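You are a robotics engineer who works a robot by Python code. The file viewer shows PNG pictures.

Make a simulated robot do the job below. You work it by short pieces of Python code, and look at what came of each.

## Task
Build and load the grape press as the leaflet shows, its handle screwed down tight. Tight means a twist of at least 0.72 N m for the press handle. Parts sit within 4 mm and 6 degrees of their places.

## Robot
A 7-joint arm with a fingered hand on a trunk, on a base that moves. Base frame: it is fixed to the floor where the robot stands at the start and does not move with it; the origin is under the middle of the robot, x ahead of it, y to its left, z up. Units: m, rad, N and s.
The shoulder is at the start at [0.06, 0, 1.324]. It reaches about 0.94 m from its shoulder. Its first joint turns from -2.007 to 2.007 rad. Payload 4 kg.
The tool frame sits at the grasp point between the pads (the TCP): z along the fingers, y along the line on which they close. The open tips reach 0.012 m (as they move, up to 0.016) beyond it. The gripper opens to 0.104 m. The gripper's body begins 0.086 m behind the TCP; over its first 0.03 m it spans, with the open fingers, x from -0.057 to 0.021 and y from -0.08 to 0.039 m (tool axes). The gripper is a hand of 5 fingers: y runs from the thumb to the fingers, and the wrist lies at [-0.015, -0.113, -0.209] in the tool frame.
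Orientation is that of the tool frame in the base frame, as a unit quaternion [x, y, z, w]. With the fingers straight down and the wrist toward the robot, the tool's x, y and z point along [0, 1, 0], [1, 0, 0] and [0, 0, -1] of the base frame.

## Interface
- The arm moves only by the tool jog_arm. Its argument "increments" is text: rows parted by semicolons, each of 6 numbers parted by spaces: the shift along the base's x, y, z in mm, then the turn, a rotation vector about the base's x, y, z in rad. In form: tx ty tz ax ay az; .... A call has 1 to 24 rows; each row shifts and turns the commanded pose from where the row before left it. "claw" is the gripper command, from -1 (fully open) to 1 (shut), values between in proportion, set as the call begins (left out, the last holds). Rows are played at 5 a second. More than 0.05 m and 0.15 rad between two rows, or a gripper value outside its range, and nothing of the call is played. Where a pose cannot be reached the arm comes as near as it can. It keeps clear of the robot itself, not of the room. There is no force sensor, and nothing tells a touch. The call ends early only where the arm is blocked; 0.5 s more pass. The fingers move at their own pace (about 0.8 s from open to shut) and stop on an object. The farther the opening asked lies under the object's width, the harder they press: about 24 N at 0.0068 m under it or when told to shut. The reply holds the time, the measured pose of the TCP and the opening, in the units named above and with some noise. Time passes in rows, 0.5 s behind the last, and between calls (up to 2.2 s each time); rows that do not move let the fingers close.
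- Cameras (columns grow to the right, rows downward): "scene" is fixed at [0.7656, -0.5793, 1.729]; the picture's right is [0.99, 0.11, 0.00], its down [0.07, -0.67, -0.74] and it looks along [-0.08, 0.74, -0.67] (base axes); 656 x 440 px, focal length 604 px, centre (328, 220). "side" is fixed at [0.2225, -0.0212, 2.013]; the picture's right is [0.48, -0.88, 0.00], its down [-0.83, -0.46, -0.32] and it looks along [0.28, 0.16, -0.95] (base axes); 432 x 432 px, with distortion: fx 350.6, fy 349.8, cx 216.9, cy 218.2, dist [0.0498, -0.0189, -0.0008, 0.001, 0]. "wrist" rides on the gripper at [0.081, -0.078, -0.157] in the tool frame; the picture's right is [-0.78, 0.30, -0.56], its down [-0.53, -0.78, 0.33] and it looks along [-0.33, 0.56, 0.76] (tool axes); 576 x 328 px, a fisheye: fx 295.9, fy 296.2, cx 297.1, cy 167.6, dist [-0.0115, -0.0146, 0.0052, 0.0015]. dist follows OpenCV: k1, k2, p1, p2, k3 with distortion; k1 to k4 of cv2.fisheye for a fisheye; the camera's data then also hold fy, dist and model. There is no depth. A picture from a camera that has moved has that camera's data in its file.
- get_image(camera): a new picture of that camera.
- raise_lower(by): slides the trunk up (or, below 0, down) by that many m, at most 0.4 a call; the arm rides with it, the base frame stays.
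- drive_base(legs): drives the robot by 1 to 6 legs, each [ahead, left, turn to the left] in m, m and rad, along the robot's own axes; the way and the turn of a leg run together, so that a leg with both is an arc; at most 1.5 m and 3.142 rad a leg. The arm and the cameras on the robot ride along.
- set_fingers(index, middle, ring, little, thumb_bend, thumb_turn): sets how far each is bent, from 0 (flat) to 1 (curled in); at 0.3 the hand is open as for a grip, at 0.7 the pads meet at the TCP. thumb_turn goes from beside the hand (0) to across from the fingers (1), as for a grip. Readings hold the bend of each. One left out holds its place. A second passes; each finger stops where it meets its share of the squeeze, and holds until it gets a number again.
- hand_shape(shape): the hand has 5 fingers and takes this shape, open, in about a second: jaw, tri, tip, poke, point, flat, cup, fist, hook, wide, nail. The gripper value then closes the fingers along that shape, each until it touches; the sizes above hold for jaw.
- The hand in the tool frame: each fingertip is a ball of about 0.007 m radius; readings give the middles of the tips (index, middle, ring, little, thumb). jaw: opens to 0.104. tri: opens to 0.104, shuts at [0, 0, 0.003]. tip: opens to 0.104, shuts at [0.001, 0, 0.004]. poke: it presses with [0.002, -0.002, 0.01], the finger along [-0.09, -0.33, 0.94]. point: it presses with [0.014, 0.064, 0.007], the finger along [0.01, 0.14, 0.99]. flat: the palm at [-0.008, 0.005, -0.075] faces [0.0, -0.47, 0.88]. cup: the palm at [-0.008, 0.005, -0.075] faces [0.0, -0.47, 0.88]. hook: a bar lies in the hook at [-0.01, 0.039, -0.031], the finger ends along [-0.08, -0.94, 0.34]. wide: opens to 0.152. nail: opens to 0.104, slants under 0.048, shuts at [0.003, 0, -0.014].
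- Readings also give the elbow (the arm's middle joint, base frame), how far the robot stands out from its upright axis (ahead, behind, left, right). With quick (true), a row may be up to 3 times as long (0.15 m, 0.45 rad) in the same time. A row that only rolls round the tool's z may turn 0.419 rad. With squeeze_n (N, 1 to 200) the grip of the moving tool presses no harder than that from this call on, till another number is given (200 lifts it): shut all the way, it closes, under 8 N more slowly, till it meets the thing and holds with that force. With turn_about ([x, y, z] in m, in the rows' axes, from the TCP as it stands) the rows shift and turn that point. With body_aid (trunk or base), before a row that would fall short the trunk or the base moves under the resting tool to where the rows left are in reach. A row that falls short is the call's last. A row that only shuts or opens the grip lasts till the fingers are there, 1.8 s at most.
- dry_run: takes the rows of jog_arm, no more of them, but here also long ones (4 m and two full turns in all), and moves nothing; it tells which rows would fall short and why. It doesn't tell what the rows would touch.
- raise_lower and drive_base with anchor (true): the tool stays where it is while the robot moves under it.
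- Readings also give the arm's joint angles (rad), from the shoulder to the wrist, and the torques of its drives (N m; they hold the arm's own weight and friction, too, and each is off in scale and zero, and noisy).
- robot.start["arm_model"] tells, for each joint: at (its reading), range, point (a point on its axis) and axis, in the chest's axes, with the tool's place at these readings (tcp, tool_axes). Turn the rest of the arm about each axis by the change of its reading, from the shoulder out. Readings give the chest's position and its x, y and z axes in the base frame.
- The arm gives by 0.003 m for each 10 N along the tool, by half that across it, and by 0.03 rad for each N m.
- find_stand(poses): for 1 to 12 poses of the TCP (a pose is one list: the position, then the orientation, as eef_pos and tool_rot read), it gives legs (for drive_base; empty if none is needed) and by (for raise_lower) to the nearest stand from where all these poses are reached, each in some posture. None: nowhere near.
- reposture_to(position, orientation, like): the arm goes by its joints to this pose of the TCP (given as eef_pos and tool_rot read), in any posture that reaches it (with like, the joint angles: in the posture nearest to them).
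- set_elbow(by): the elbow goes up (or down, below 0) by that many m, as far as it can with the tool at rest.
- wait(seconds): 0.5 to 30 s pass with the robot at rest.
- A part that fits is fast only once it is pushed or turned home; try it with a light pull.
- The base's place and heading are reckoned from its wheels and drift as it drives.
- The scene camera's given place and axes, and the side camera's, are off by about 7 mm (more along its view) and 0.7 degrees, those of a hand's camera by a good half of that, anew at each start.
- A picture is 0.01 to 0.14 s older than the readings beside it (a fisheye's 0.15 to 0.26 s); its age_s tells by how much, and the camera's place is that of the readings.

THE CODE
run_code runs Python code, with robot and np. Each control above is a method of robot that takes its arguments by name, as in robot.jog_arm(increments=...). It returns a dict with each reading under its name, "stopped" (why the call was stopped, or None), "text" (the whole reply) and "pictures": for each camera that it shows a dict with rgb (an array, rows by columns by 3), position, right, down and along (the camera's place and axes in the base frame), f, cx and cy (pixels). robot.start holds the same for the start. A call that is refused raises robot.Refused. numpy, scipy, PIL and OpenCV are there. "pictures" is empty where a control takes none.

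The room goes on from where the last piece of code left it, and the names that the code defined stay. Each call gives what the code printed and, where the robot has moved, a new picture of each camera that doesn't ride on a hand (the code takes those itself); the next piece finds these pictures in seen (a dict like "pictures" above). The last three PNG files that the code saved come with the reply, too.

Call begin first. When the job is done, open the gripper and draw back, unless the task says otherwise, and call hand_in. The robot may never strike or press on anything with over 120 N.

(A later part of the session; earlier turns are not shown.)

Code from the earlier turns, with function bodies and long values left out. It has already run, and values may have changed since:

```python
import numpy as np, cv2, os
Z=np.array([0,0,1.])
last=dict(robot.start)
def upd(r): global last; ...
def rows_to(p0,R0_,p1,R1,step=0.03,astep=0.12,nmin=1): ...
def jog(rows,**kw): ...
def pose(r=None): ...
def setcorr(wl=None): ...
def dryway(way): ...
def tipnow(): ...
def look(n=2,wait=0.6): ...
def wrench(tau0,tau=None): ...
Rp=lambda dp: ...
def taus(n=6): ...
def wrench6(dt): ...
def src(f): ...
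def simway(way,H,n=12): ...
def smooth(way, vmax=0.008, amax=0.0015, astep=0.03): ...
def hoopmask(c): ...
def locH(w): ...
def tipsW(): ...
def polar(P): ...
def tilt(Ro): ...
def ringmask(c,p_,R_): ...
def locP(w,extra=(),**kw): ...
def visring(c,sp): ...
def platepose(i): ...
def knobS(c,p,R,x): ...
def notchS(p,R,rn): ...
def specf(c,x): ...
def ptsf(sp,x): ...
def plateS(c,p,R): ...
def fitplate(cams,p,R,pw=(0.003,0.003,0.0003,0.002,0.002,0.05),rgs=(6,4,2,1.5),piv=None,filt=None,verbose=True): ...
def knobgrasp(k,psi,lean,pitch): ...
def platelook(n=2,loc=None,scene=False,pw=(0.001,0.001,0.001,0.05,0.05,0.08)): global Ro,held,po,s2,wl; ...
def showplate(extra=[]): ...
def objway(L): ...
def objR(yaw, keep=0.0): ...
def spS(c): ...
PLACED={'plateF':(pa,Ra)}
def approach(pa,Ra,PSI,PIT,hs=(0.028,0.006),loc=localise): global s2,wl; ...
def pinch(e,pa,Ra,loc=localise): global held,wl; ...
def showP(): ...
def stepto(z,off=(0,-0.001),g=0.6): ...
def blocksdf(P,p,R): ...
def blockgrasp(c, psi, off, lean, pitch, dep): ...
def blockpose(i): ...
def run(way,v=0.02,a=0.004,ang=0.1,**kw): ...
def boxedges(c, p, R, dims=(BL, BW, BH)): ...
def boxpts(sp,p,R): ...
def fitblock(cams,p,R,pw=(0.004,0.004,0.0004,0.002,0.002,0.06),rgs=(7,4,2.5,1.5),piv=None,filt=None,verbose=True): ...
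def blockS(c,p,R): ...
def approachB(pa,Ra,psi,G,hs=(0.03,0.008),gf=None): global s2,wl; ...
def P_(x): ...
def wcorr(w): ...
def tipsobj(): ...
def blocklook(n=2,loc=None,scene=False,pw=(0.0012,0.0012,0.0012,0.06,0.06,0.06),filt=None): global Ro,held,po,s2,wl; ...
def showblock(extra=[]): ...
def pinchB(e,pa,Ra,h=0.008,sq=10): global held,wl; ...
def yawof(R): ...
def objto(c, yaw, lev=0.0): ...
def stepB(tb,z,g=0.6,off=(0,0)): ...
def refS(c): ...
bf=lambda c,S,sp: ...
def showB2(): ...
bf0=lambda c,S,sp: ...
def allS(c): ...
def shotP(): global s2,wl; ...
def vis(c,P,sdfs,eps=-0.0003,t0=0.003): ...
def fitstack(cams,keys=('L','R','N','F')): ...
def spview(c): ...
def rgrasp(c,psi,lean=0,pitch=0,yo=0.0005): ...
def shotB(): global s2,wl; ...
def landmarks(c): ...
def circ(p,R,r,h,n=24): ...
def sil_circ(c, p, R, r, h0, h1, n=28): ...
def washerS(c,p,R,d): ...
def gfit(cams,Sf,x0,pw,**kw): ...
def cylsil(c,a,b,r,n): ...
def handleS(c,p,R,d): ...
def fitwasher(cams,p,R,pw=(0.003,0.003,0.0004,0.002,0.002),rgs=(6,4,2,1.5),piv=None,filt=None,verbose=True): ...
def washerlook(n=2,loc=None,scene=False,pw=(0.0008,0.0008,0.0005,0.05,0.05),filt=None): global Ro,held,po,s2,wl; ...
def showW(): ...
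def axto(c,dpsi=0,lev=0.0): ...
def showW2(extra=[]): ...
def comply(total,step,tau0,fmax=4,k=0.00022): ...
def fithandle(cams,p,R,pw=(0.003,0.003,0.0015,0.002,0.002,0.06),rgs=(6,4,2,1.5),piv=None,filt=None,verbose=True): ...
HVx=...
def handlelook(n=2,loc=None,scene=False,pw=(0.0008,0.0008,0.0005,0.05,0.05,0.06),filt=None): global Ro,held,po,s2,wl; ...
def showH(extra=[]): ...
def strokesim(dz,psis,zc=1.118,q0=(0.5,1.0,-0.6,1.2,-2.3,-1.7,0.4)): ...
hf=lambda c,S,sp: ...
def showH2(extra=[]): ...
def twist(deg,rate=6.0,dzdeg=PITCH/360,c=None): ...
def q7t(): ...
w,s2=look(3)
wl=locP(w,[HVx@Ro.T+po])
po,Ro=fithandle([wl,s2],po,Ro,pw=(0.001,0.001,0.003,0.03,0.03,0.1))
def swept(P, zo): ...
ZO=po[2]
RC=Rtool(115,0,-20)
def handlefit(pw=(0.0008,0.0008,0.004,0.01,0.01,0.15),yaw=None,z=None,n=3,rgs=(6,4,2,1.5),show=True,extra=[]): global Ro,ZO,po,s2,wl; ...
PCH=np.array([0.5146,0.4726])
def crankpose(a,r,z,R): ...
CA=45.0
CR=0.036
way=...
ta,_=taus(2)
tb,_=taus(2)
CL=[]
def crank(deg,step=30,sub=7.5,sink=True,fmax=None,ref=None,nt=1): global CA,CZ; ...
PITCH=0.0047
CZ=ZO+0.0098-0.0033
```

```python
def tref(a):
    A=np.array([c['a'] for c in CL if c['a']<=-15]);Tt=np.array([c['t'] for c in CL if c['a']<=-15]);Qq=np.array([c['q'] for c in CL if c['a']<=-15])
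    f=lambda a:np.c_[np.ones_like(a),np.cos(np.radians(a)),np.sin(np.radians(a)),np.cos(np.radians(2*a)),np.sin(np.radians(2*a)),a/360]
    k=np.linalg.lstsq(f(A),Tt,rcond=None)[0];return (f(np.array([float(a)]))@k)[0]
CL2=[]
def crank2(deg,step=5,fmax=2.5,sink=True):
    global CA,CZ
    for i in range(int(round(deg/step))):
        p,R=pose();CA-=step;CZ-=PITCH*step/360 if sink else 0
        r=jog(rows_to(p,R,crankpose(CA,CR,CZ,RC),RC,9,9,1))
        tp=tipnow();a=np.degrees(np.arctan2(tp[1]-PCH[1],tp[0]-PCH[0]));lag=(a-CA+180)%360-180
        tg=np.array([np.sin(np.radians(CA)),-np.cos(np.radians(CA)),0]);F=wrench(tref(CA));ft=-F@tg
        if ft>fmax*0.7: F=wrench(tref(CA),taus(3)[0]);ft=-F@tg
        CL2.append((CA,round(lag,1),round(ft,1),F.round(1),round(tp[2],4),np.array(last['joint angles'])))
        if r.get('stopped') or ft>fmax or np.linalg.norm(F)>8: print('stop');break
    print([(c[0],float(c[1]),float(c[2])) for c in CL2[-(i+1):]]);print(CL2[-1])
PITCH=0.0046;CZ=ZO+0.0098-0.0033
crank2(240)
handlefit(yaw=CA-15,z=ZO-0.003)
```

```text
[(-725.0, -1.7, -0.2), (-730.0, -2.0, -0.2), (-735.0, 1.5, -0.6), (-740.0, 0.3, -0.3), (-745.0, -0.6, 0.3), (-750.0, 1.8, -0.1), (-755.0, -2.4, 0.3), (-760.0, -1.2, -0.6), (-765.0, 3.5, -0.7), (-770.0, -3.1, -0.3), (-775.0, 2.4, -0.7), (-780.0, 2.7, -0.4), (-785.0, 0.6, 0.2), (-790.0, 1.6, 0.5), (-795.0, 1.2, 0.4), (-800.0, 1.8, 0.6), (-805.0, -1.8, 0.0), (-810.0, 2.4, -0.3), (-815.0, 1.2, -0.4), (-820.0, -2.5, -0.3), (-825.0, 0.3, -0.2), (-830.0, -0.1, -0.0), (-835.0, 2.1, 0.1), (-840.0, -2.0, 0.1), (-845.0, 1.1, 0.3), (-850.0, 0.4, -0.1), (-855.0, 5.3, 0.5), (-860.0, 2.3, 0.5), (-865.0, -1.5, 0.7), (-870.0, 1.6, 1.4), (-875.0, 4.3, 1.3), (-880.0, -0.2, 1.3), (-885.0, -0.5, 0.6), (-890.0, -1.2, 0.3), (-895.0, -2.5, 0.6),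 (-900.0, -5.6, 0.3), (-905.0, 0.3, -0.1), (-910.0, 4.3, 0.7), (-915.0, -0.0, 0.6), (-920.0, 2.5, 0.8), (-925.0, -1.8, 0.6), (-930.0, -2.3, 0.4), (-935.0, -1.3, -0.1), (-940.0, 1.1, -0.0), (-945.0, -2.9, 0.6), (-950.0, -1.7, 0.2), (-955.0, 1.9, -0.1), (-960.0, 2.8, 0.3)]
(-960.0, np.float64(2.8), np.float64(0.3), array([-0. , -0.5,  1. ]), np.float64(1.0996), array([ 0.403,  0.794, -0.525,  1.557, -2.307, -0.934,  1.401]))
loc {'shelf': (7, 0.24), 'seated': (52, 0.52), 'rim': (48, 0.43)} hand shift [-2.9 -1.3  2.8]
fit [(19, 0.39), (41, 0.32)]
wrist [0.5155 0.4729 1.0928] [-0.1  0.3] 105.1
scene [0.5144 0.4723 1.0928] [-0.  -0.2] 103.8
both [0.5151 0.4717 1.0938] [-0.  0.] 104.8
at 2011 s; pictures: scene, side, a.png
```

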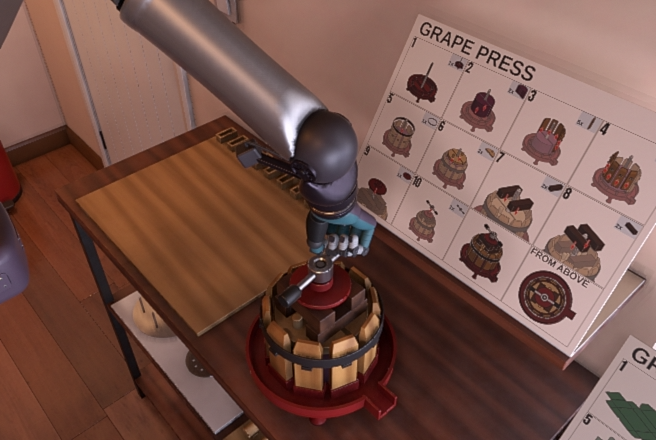

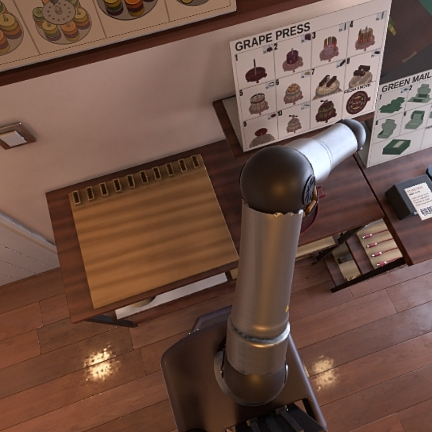

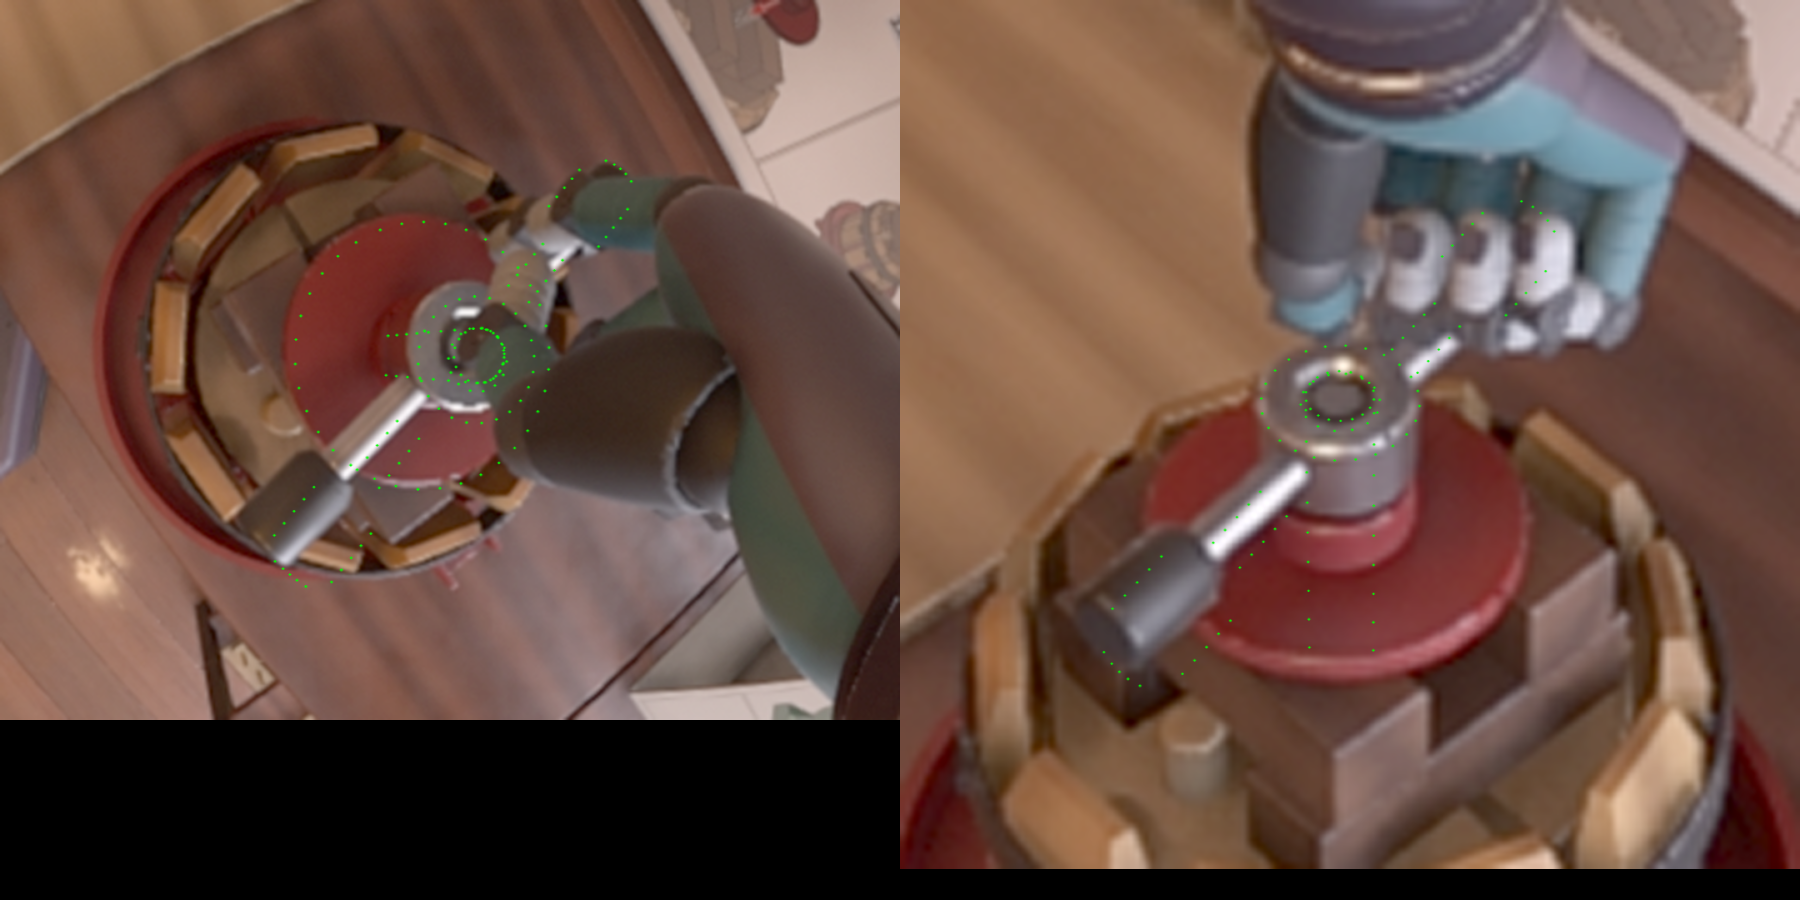

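```python
crank2(240)
handlefit(yaw=CA-18,z=1.091,rgs=(10,6,4,2,1.5))
```

```text
[(-965.0, -5.6, 0.3), (-970.0, 0.2, 0.1), (-975.0, -1.1, -0.0), (-980.0, 0.8, -0.1), (-985.0, -0.5, 0.8), (-990.0, -1.4, -0.3), (-995.0, 0.7, 0.3), (-1000.0, -1.1, 0.1), (-1005.0, -2.5, -0.5), (-1010.0, 1.0, -0.0), (-1015.0, -2.4, -0.0), (-1020.0, -2.0, -0.0), (-1025.0, 0.6, -0.0), (-1030.0, -1.6, -0.4), (-1035.0, -2.4, -0.2), (-1040.0, -0.3, -0.5), (-1045.0, -0.7, -0.3), (-1050.0, 0.8, -0.6), (-1055.0, -0.0, -0.6), (-1060.0, -3.2, -0.3), (-1065.0, -2.6, -0.6), (-1070.0, 0.4, -0.5), (-1075.0, -0.8, 0.1), (-1080.0, 1.3, -0.1), (-1085.0, -2.4, -1.0), (-1090.0, -2.8, -0.5), (-1095.0, 1.8, -0.5), (-1100.0, 1.0, -0.3), (-1105.0, -0.2, -0.8), (-1110.0, -0.6, -0.7), (-1115.0, 1.3, -0.6), (-1120.0, 1.9, -0.7), (-1125.0, -0.5, -0.6), (-1130.0, 2.0, -0.8), (-1135.0, -1.5, -0.9), (-1140.0, 2.0, -0.8), (-1145.0, -0.5, -0.8), (-1150.0, 0.6, -0.4), (-1155.0, 1.1, -0.7), (-1160.0, 3.2, -0.6), (-1165.0, 1.6, -0.4), (-1170.0, 1.2, -0.6), (-1175.0, 3.1, -0.7), (-1180.0, -2.4, -0.8), (-1185.0, 5.8, -0.5), (-1190.0, -0.6, -0.1), (-1195.0, 2.9, 0.0), (-1200.0, 1.1, -0.0)]
(-1200.0, np.float64(1.1), np.float64(-0.0), array([-1.1, -1.9,  2.9]), np.float64(1.0975), array([ 0.473,  0.71 , -0.522,  1.726, -2.3  , -0.88 ,  1.255]))
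loc {'shelf': (16, 0.05), 'seated': (54, 0.58), 'rim': (37, 0.16)} hand shift [ 0.1 -1.   0.7]
fit [(23, 0.44), (29, 0.39)]
wrist [0.5144 0.4726 1.0929] [ 0.2 -0.1] -135.2
scene [0.5142 0.4721 1.0916] [0. 0.] -135.6
both [0.5141 0.4722 1.092 ] [0.2 0.4] -135.4
at 2048 s; pictures: scene, side, a.png
```

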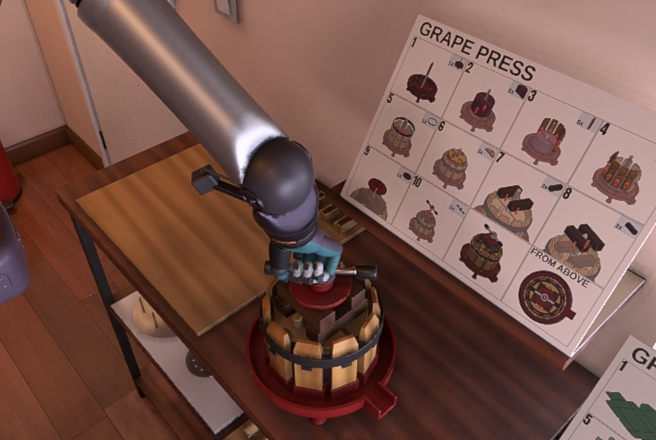

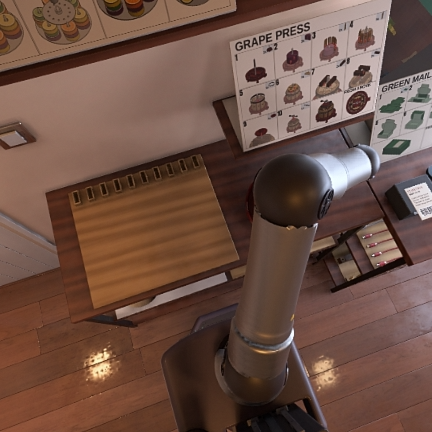

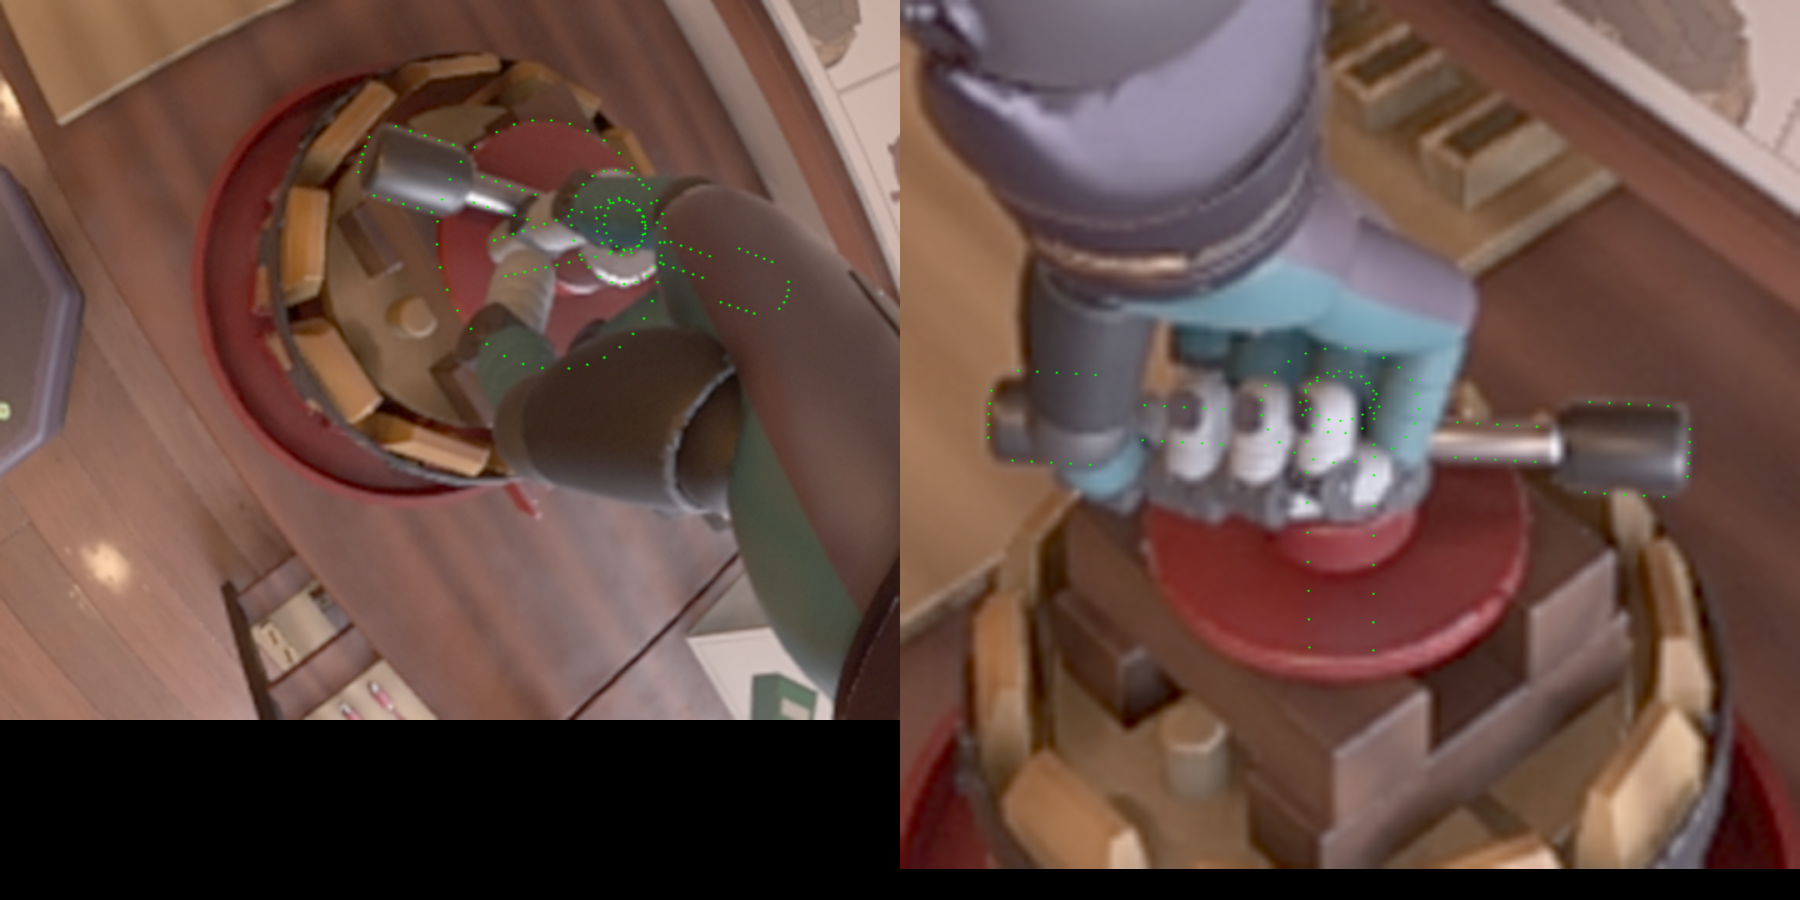

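```python
crank2(180,fmax=2.5)
handlefit(yaw=CA-18,z=1.090,rgs=(10,6,4,2,1.5))
```

```text
stop
[(-1205.0, -2.1, 0.1), (-1210.0, 1.8, -0.1), (-1215.0, 2.4, 0.2), (-1220.0, 4.6, 0.5), (-1225.0, -0.8, 0.1), (-1230.0, 3.7, 0.9), (-1235.0, 4.5, 1.4), (-1240.0, 0.9, 1.7), (-1245.0, -1.2, 1.5), (-1250.0, -4.5, 0.2), (-1255.0, 1.5, -0.1), (-1260.0, -2.6, 0.8), (-1265.0, -3.7, 0.7), (-1270.0, 0.5, 1.1), (-1275.0, 0.6, 0.8), (-1280.0, 0.7, 1.1), (-1285.0, -2.6, 1.2), (-1290.0, 2.3, 0.7), (-1295.0, 1.4, 0.6), (-1300.0, -4.0, 1.2), (-1305.0, 1.1, 0.0), (-1310.0, -2.3, 0.6), (-1315.0, 1.5, 0.3), (-1320.0, 1.4, 0.6), (-1325.0, 1.0, 1.4), (-1330.0, 2.3, 1.9), (-1335.0, -2.2, 2.8)]
(-1335.0, np.float64(-2.2), np.float64(2.8), array([-2.9, -0.3,  1.4]), np.float64(1.0962), array([ 0.429,  0.817, -0.513,  1.529, -2.306, -0.937,  1.396]))
loc {'shelf': (8, 0.08), 'seated': (42, 0.36), 'rim': (51, 0.1)} hand shift [-0.6 -0.7  0.3]
fit [(42, 0.28), (52, 0.43)]
wrist [0.5137 0.4722 1.0898] [0.3 0. ] 85.4
scene [0.514  0.4721 1.0893] [-0.   0.1] 84.3
both [0.5137 0.4721 1.0898] [0.3 0.4] 85.3
at 2072 s; pictures: scene, side, a.png
```

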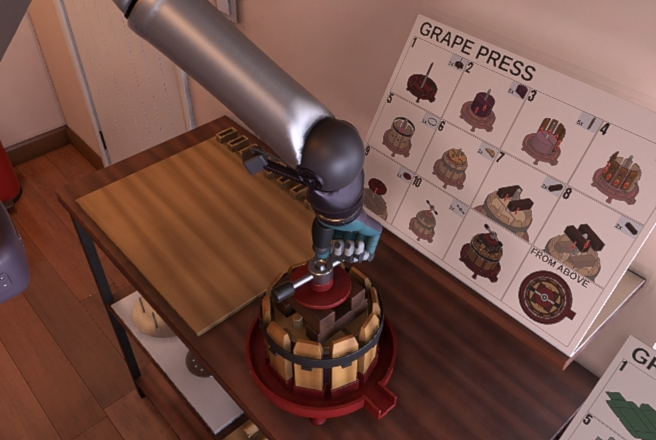

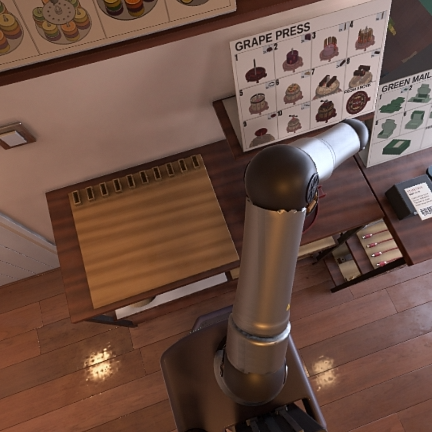

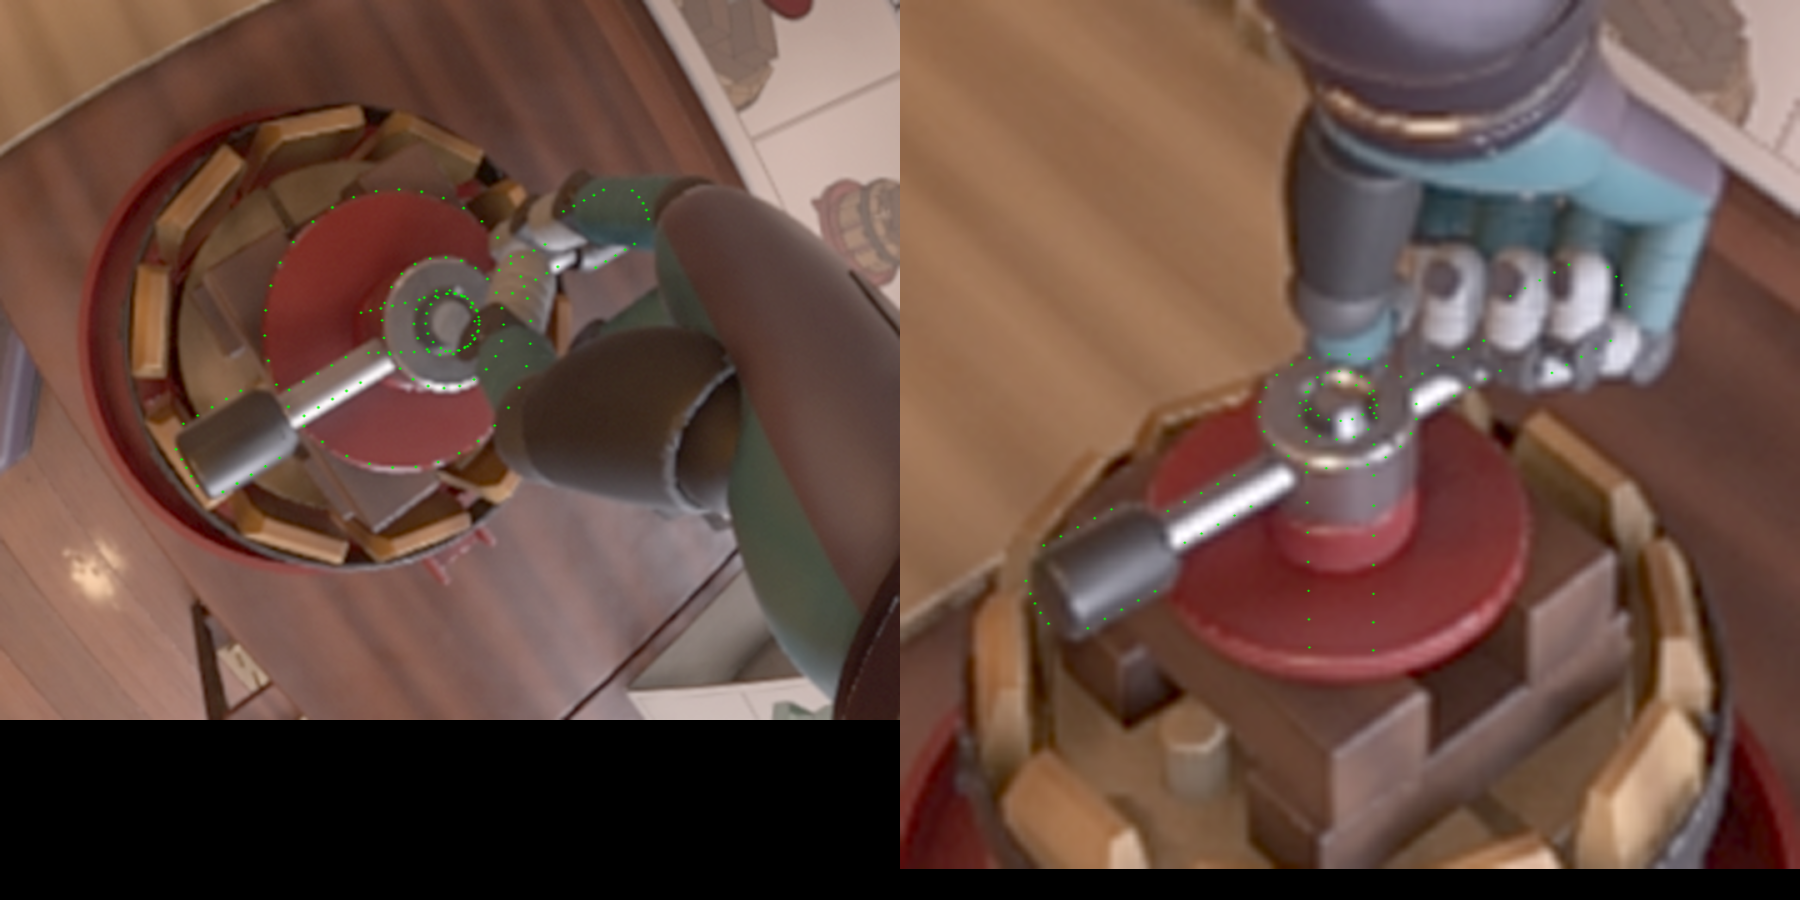

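```python
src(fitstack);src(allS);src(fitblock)
S0=s2;W0=wl
print({k:(np.round(v[0],4),round(yawof(v[1]),1)) for k,v in PLACED.items()})
```

```text
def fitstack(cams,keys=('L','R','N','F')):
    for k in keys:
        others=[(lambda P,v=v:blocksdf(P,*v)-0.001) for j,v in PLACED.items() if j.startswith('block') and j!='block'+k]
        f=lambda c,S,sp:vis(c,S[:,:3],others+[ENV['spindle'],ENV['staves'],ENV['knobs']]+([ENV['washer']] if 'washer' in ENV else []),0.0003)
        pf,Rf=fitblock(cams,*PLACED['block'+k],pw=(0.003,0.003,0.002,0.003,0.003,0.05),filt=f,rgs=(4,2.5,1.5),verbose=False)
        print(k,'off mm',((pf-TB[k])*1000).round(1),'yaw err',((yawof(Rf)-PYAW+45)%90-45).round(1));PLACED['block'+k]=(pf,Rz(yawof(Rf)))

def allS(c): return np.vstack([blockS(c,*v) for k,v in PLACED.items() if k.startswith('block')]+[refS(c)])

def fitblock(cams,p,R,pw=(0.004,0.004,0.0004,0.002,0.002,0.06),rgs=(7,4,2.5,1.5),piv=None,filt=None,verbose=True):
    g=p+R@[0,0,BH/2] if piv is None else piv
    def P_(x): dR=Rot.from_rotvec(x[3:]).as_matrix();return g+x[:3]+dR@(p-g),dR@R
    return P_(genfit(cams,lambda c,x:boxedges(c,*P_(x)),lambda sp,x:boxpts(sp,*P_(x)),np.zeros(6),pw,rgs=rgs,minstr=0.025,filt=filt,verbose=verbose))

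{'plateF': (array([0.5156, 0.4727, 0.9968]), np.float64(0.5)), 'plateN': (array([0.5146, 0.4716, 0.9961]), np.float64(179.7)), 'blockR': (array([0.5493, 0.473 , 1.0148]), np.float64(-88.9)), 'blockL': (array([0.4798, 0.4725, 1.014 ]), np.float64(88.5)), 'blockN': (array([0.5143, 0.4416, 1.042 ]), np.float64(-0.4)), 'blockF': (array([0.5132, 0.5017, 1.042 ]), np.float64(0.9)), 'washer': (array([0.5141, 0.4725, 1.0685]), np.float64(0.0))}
at 2072 s; pictures: none, as the robot has not moved
```

```python
crank2(30,5,fmax=6.5)
handlefit(yaw=CA-18,z=1.0895,rgs=(10,6,4,2,1.5),show=False)
def cmp(a,b,box=(245,230,405,425),k=5):
    A_=np.asarray(a['rgb'],float)[box[1]:box[3],box[0]:box[2]];B_=np.asarray(b['rgb'],float)[box[1]:box[3],box[0]:box[2]]
    g=np.median(A_.sum(2)/np.maximum(B_.sum(2),1));D=np.clip(128+3*(B_*g-A_).mean(2),0,255)
    im=np.hstack([A_,B_,np.dstack([D]*3)]).clip(0,255).astype(np.uint8)
    im=cv2.resize(im,None,fx=k*0.75,fy=k*0.75,interpolation=cv2.INTER_CUBIC);cv2.imwrite('b.png',im[:,:,::-1])
cmp(S0,s2)
```

```text
stop
[(-1340.0, 1.4, 3.7), (-1345.0, 2.8, 5.3), (-1350.0, 0.6, 7.4)]
(-1350.0, np.float64(0.6), np.float64(7.4), array([-7.4, -0.8, -1.4]), np.float64(1.0953), array([ 0.449,  0.834, -0.517,  1.491, -2.309, -0.967,  1.391]))
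loc {'shelf': (9, 0.11), 'seated': (34, 0.48), 'rim': (51, 0.06)} hand shift [ 1.  -0.7  1.1]
fit [(58, 0.44), (51, 0.29)]
wrist [0.5136 0.4733 1.0876] [ 0.6 -0.2] 71.7
scene [0.5138 0.4722 1.0905] [ 0.  -0.2] 72.2
both [0.5134 0.4726 1.0898] [ 0.6 -0.7] 71.7
at 2077 s; pictures: scene, side, b.png
```

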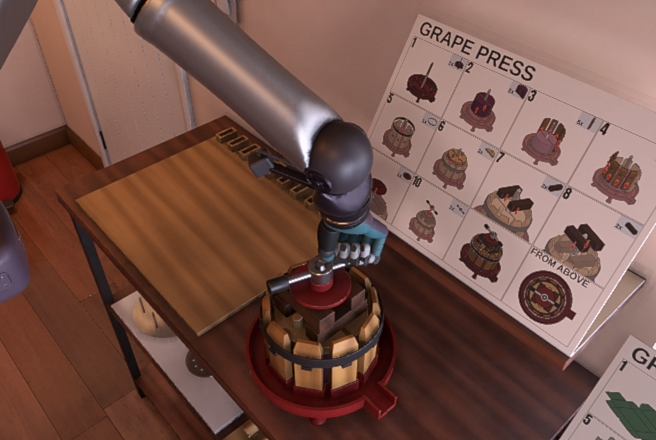

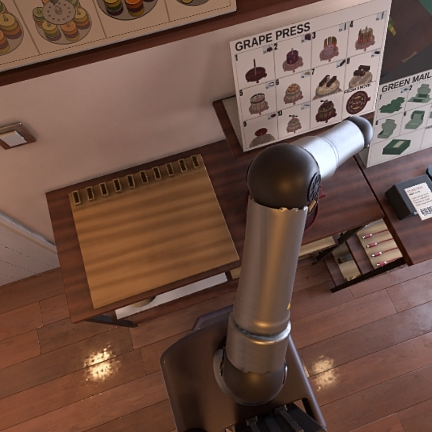

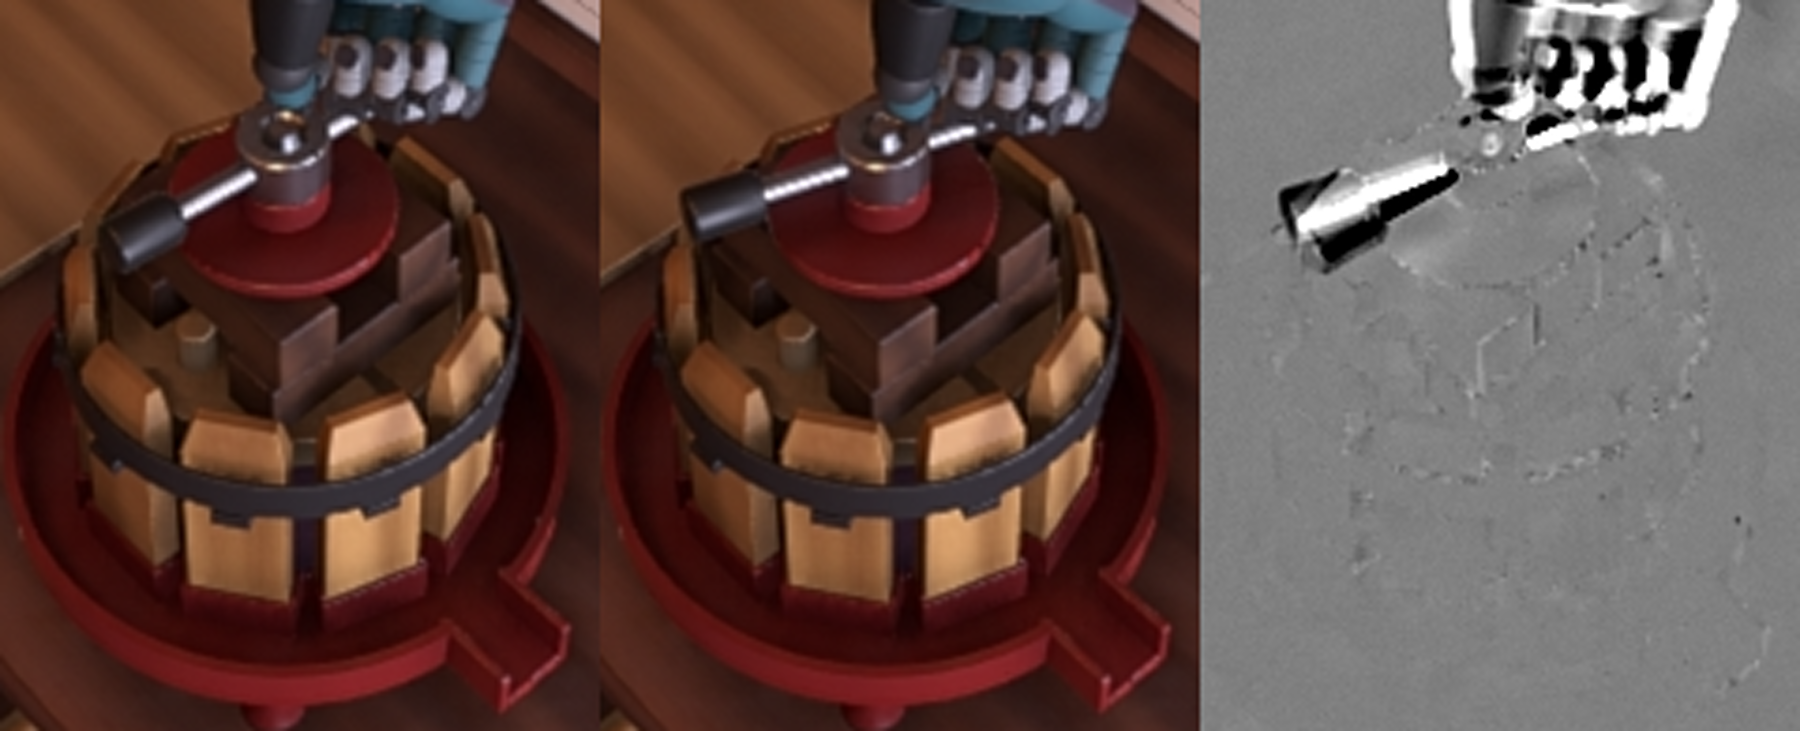

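```python
tl,_=taus(4);S1=s2
for i in range(3):
    p,R=pose();CA+=5;jog(rows_to(p,R,crankpose(CA,CR,CZ,RC),RC,9,9,1));t,_=taus(3);print(CA,wrench(t,tl).round(1),np.round(wrench6(tl-t)[0],1),np.round(wrench6(tl-t)[1],2))
p,R=pose();run([(p+Z*0.045,R)],0.008,0.002)
handlefit(yaw=72,z=1.0895)
cmp(S1,s2)
```

```text
-1345.0 [-3.8 -1.1 -2.1] [-3.4 -0.7 -2.3] [-0.08  0.08  0.18]
-1340.0 [-9.1 -0.6 -3.8] [-7.6  1.  -4.6] [-0.4   0.33  0.45]
-1335.0 [-10.5  -0.1  -4. ] [-9.1  1.8 -4.7] [-0.53  0.27  0.47]
q [ 0.4   0.74 -0.55  1.51 -2.37 -1.02  1.46]
loc {'shelf': (6, 0.05), 'seated': (32, 0.53), 'rim': (57, 0.11)} hand shift [ 0.2 -0.9  0.1]
fit [(63, 0.41), (81, 0.47)]
wrist [0.5148 0.4731 1.0877] [-0.3  0.3] 72.2
scene [0.5134 0.4722 1.0897] [0.2 0.3] 71.9
both [0.5133 0.4723 1.0895] [ 0.4 -0.1] 71.4
at 2089 s; pictures: scene, side, a.png, b.png
```

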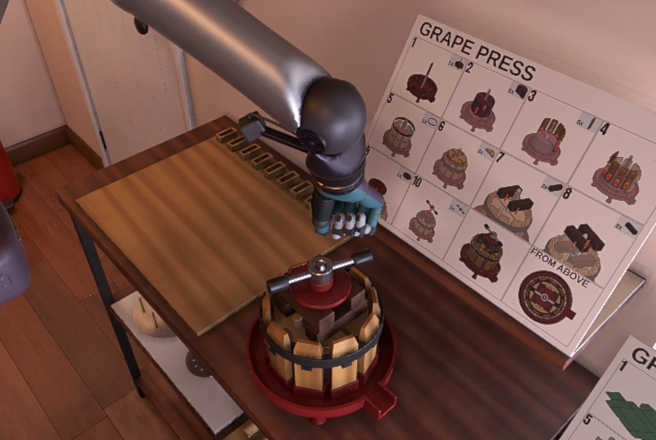

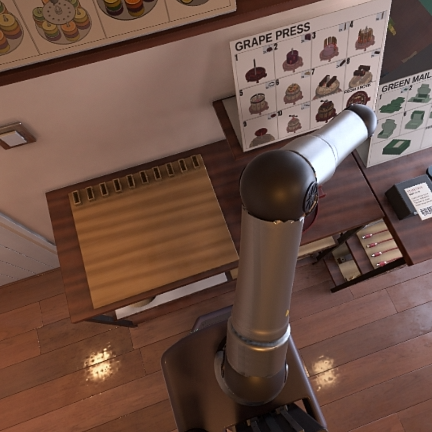

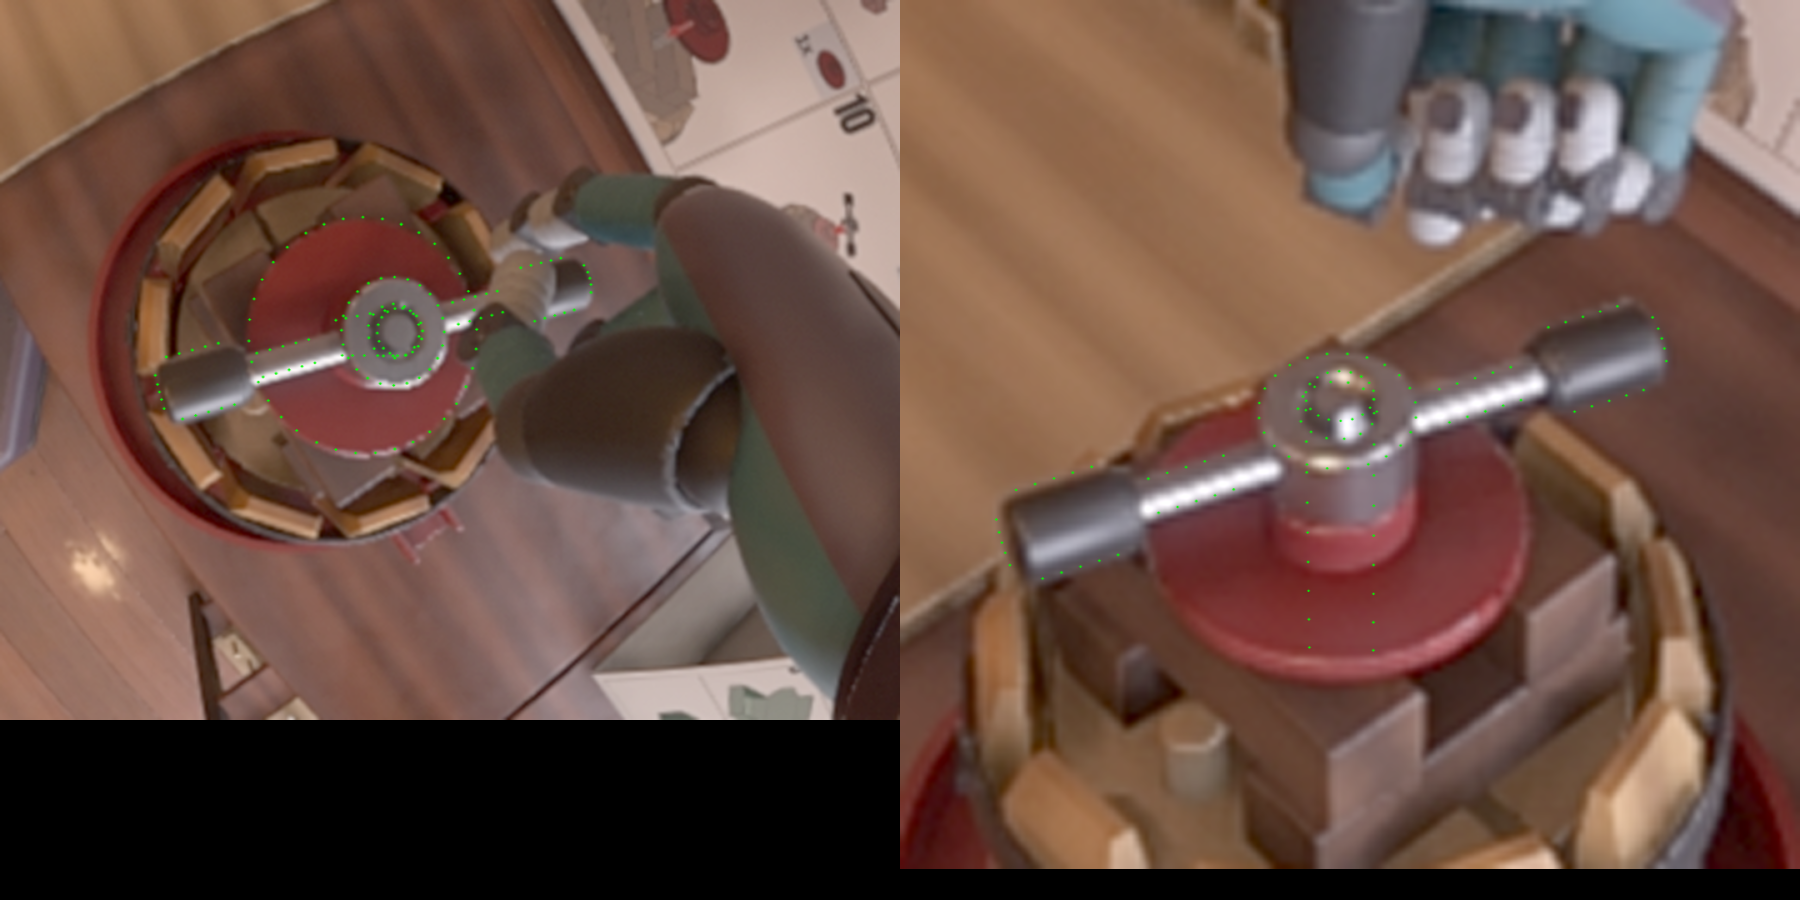

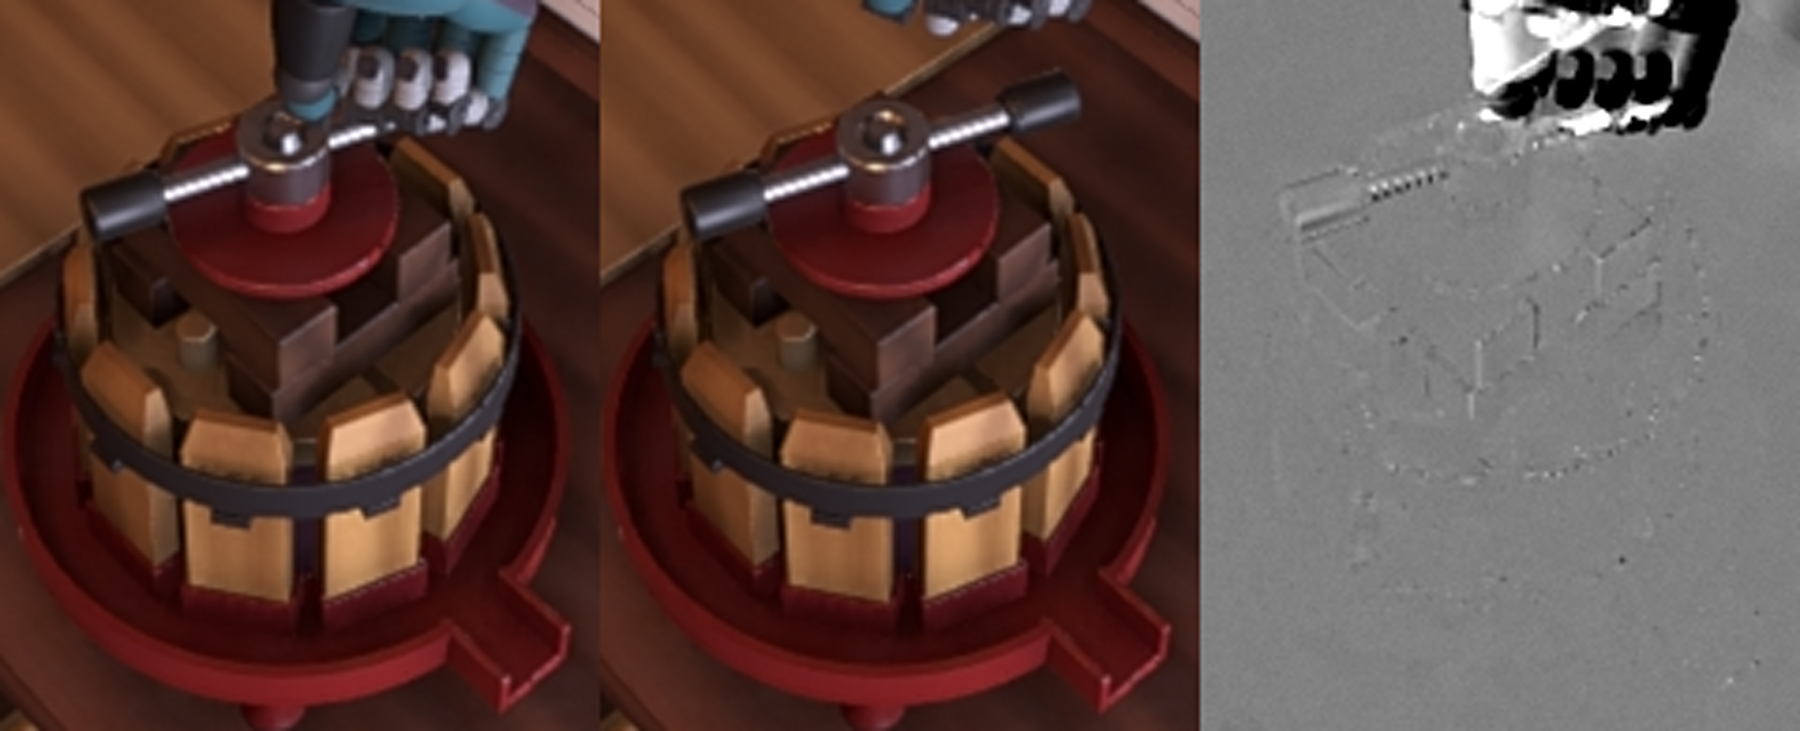

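```python
S2=s2
upd(robot.wait(seconds=20));w,s2=look(3);cmp(S2,s2)
wl=locP(w,[HVx@Ro.T+po]);setcorr(wl)
OLD=dict(PLACED)
fitstack([wl,s2])
```

```text
loc {'shelf': (6, 0.02), 'seated': (31, 0.58), 'rim': (57, 0.13)} hand shift [ 0.2 -0.9  0.2]
L off mm [ 0.6  1.8 -3.1] yaw err -6.0
R off mm [-0.8  0.6 -0.8] yaw err 1.2
N off mm [-2.9  0.7  2.6] yaw err -1.3
F off mm [ 0.8 -2.8  3.6] yaw err -0.6
at 2109 s; pictures: scene, side, b.png
```

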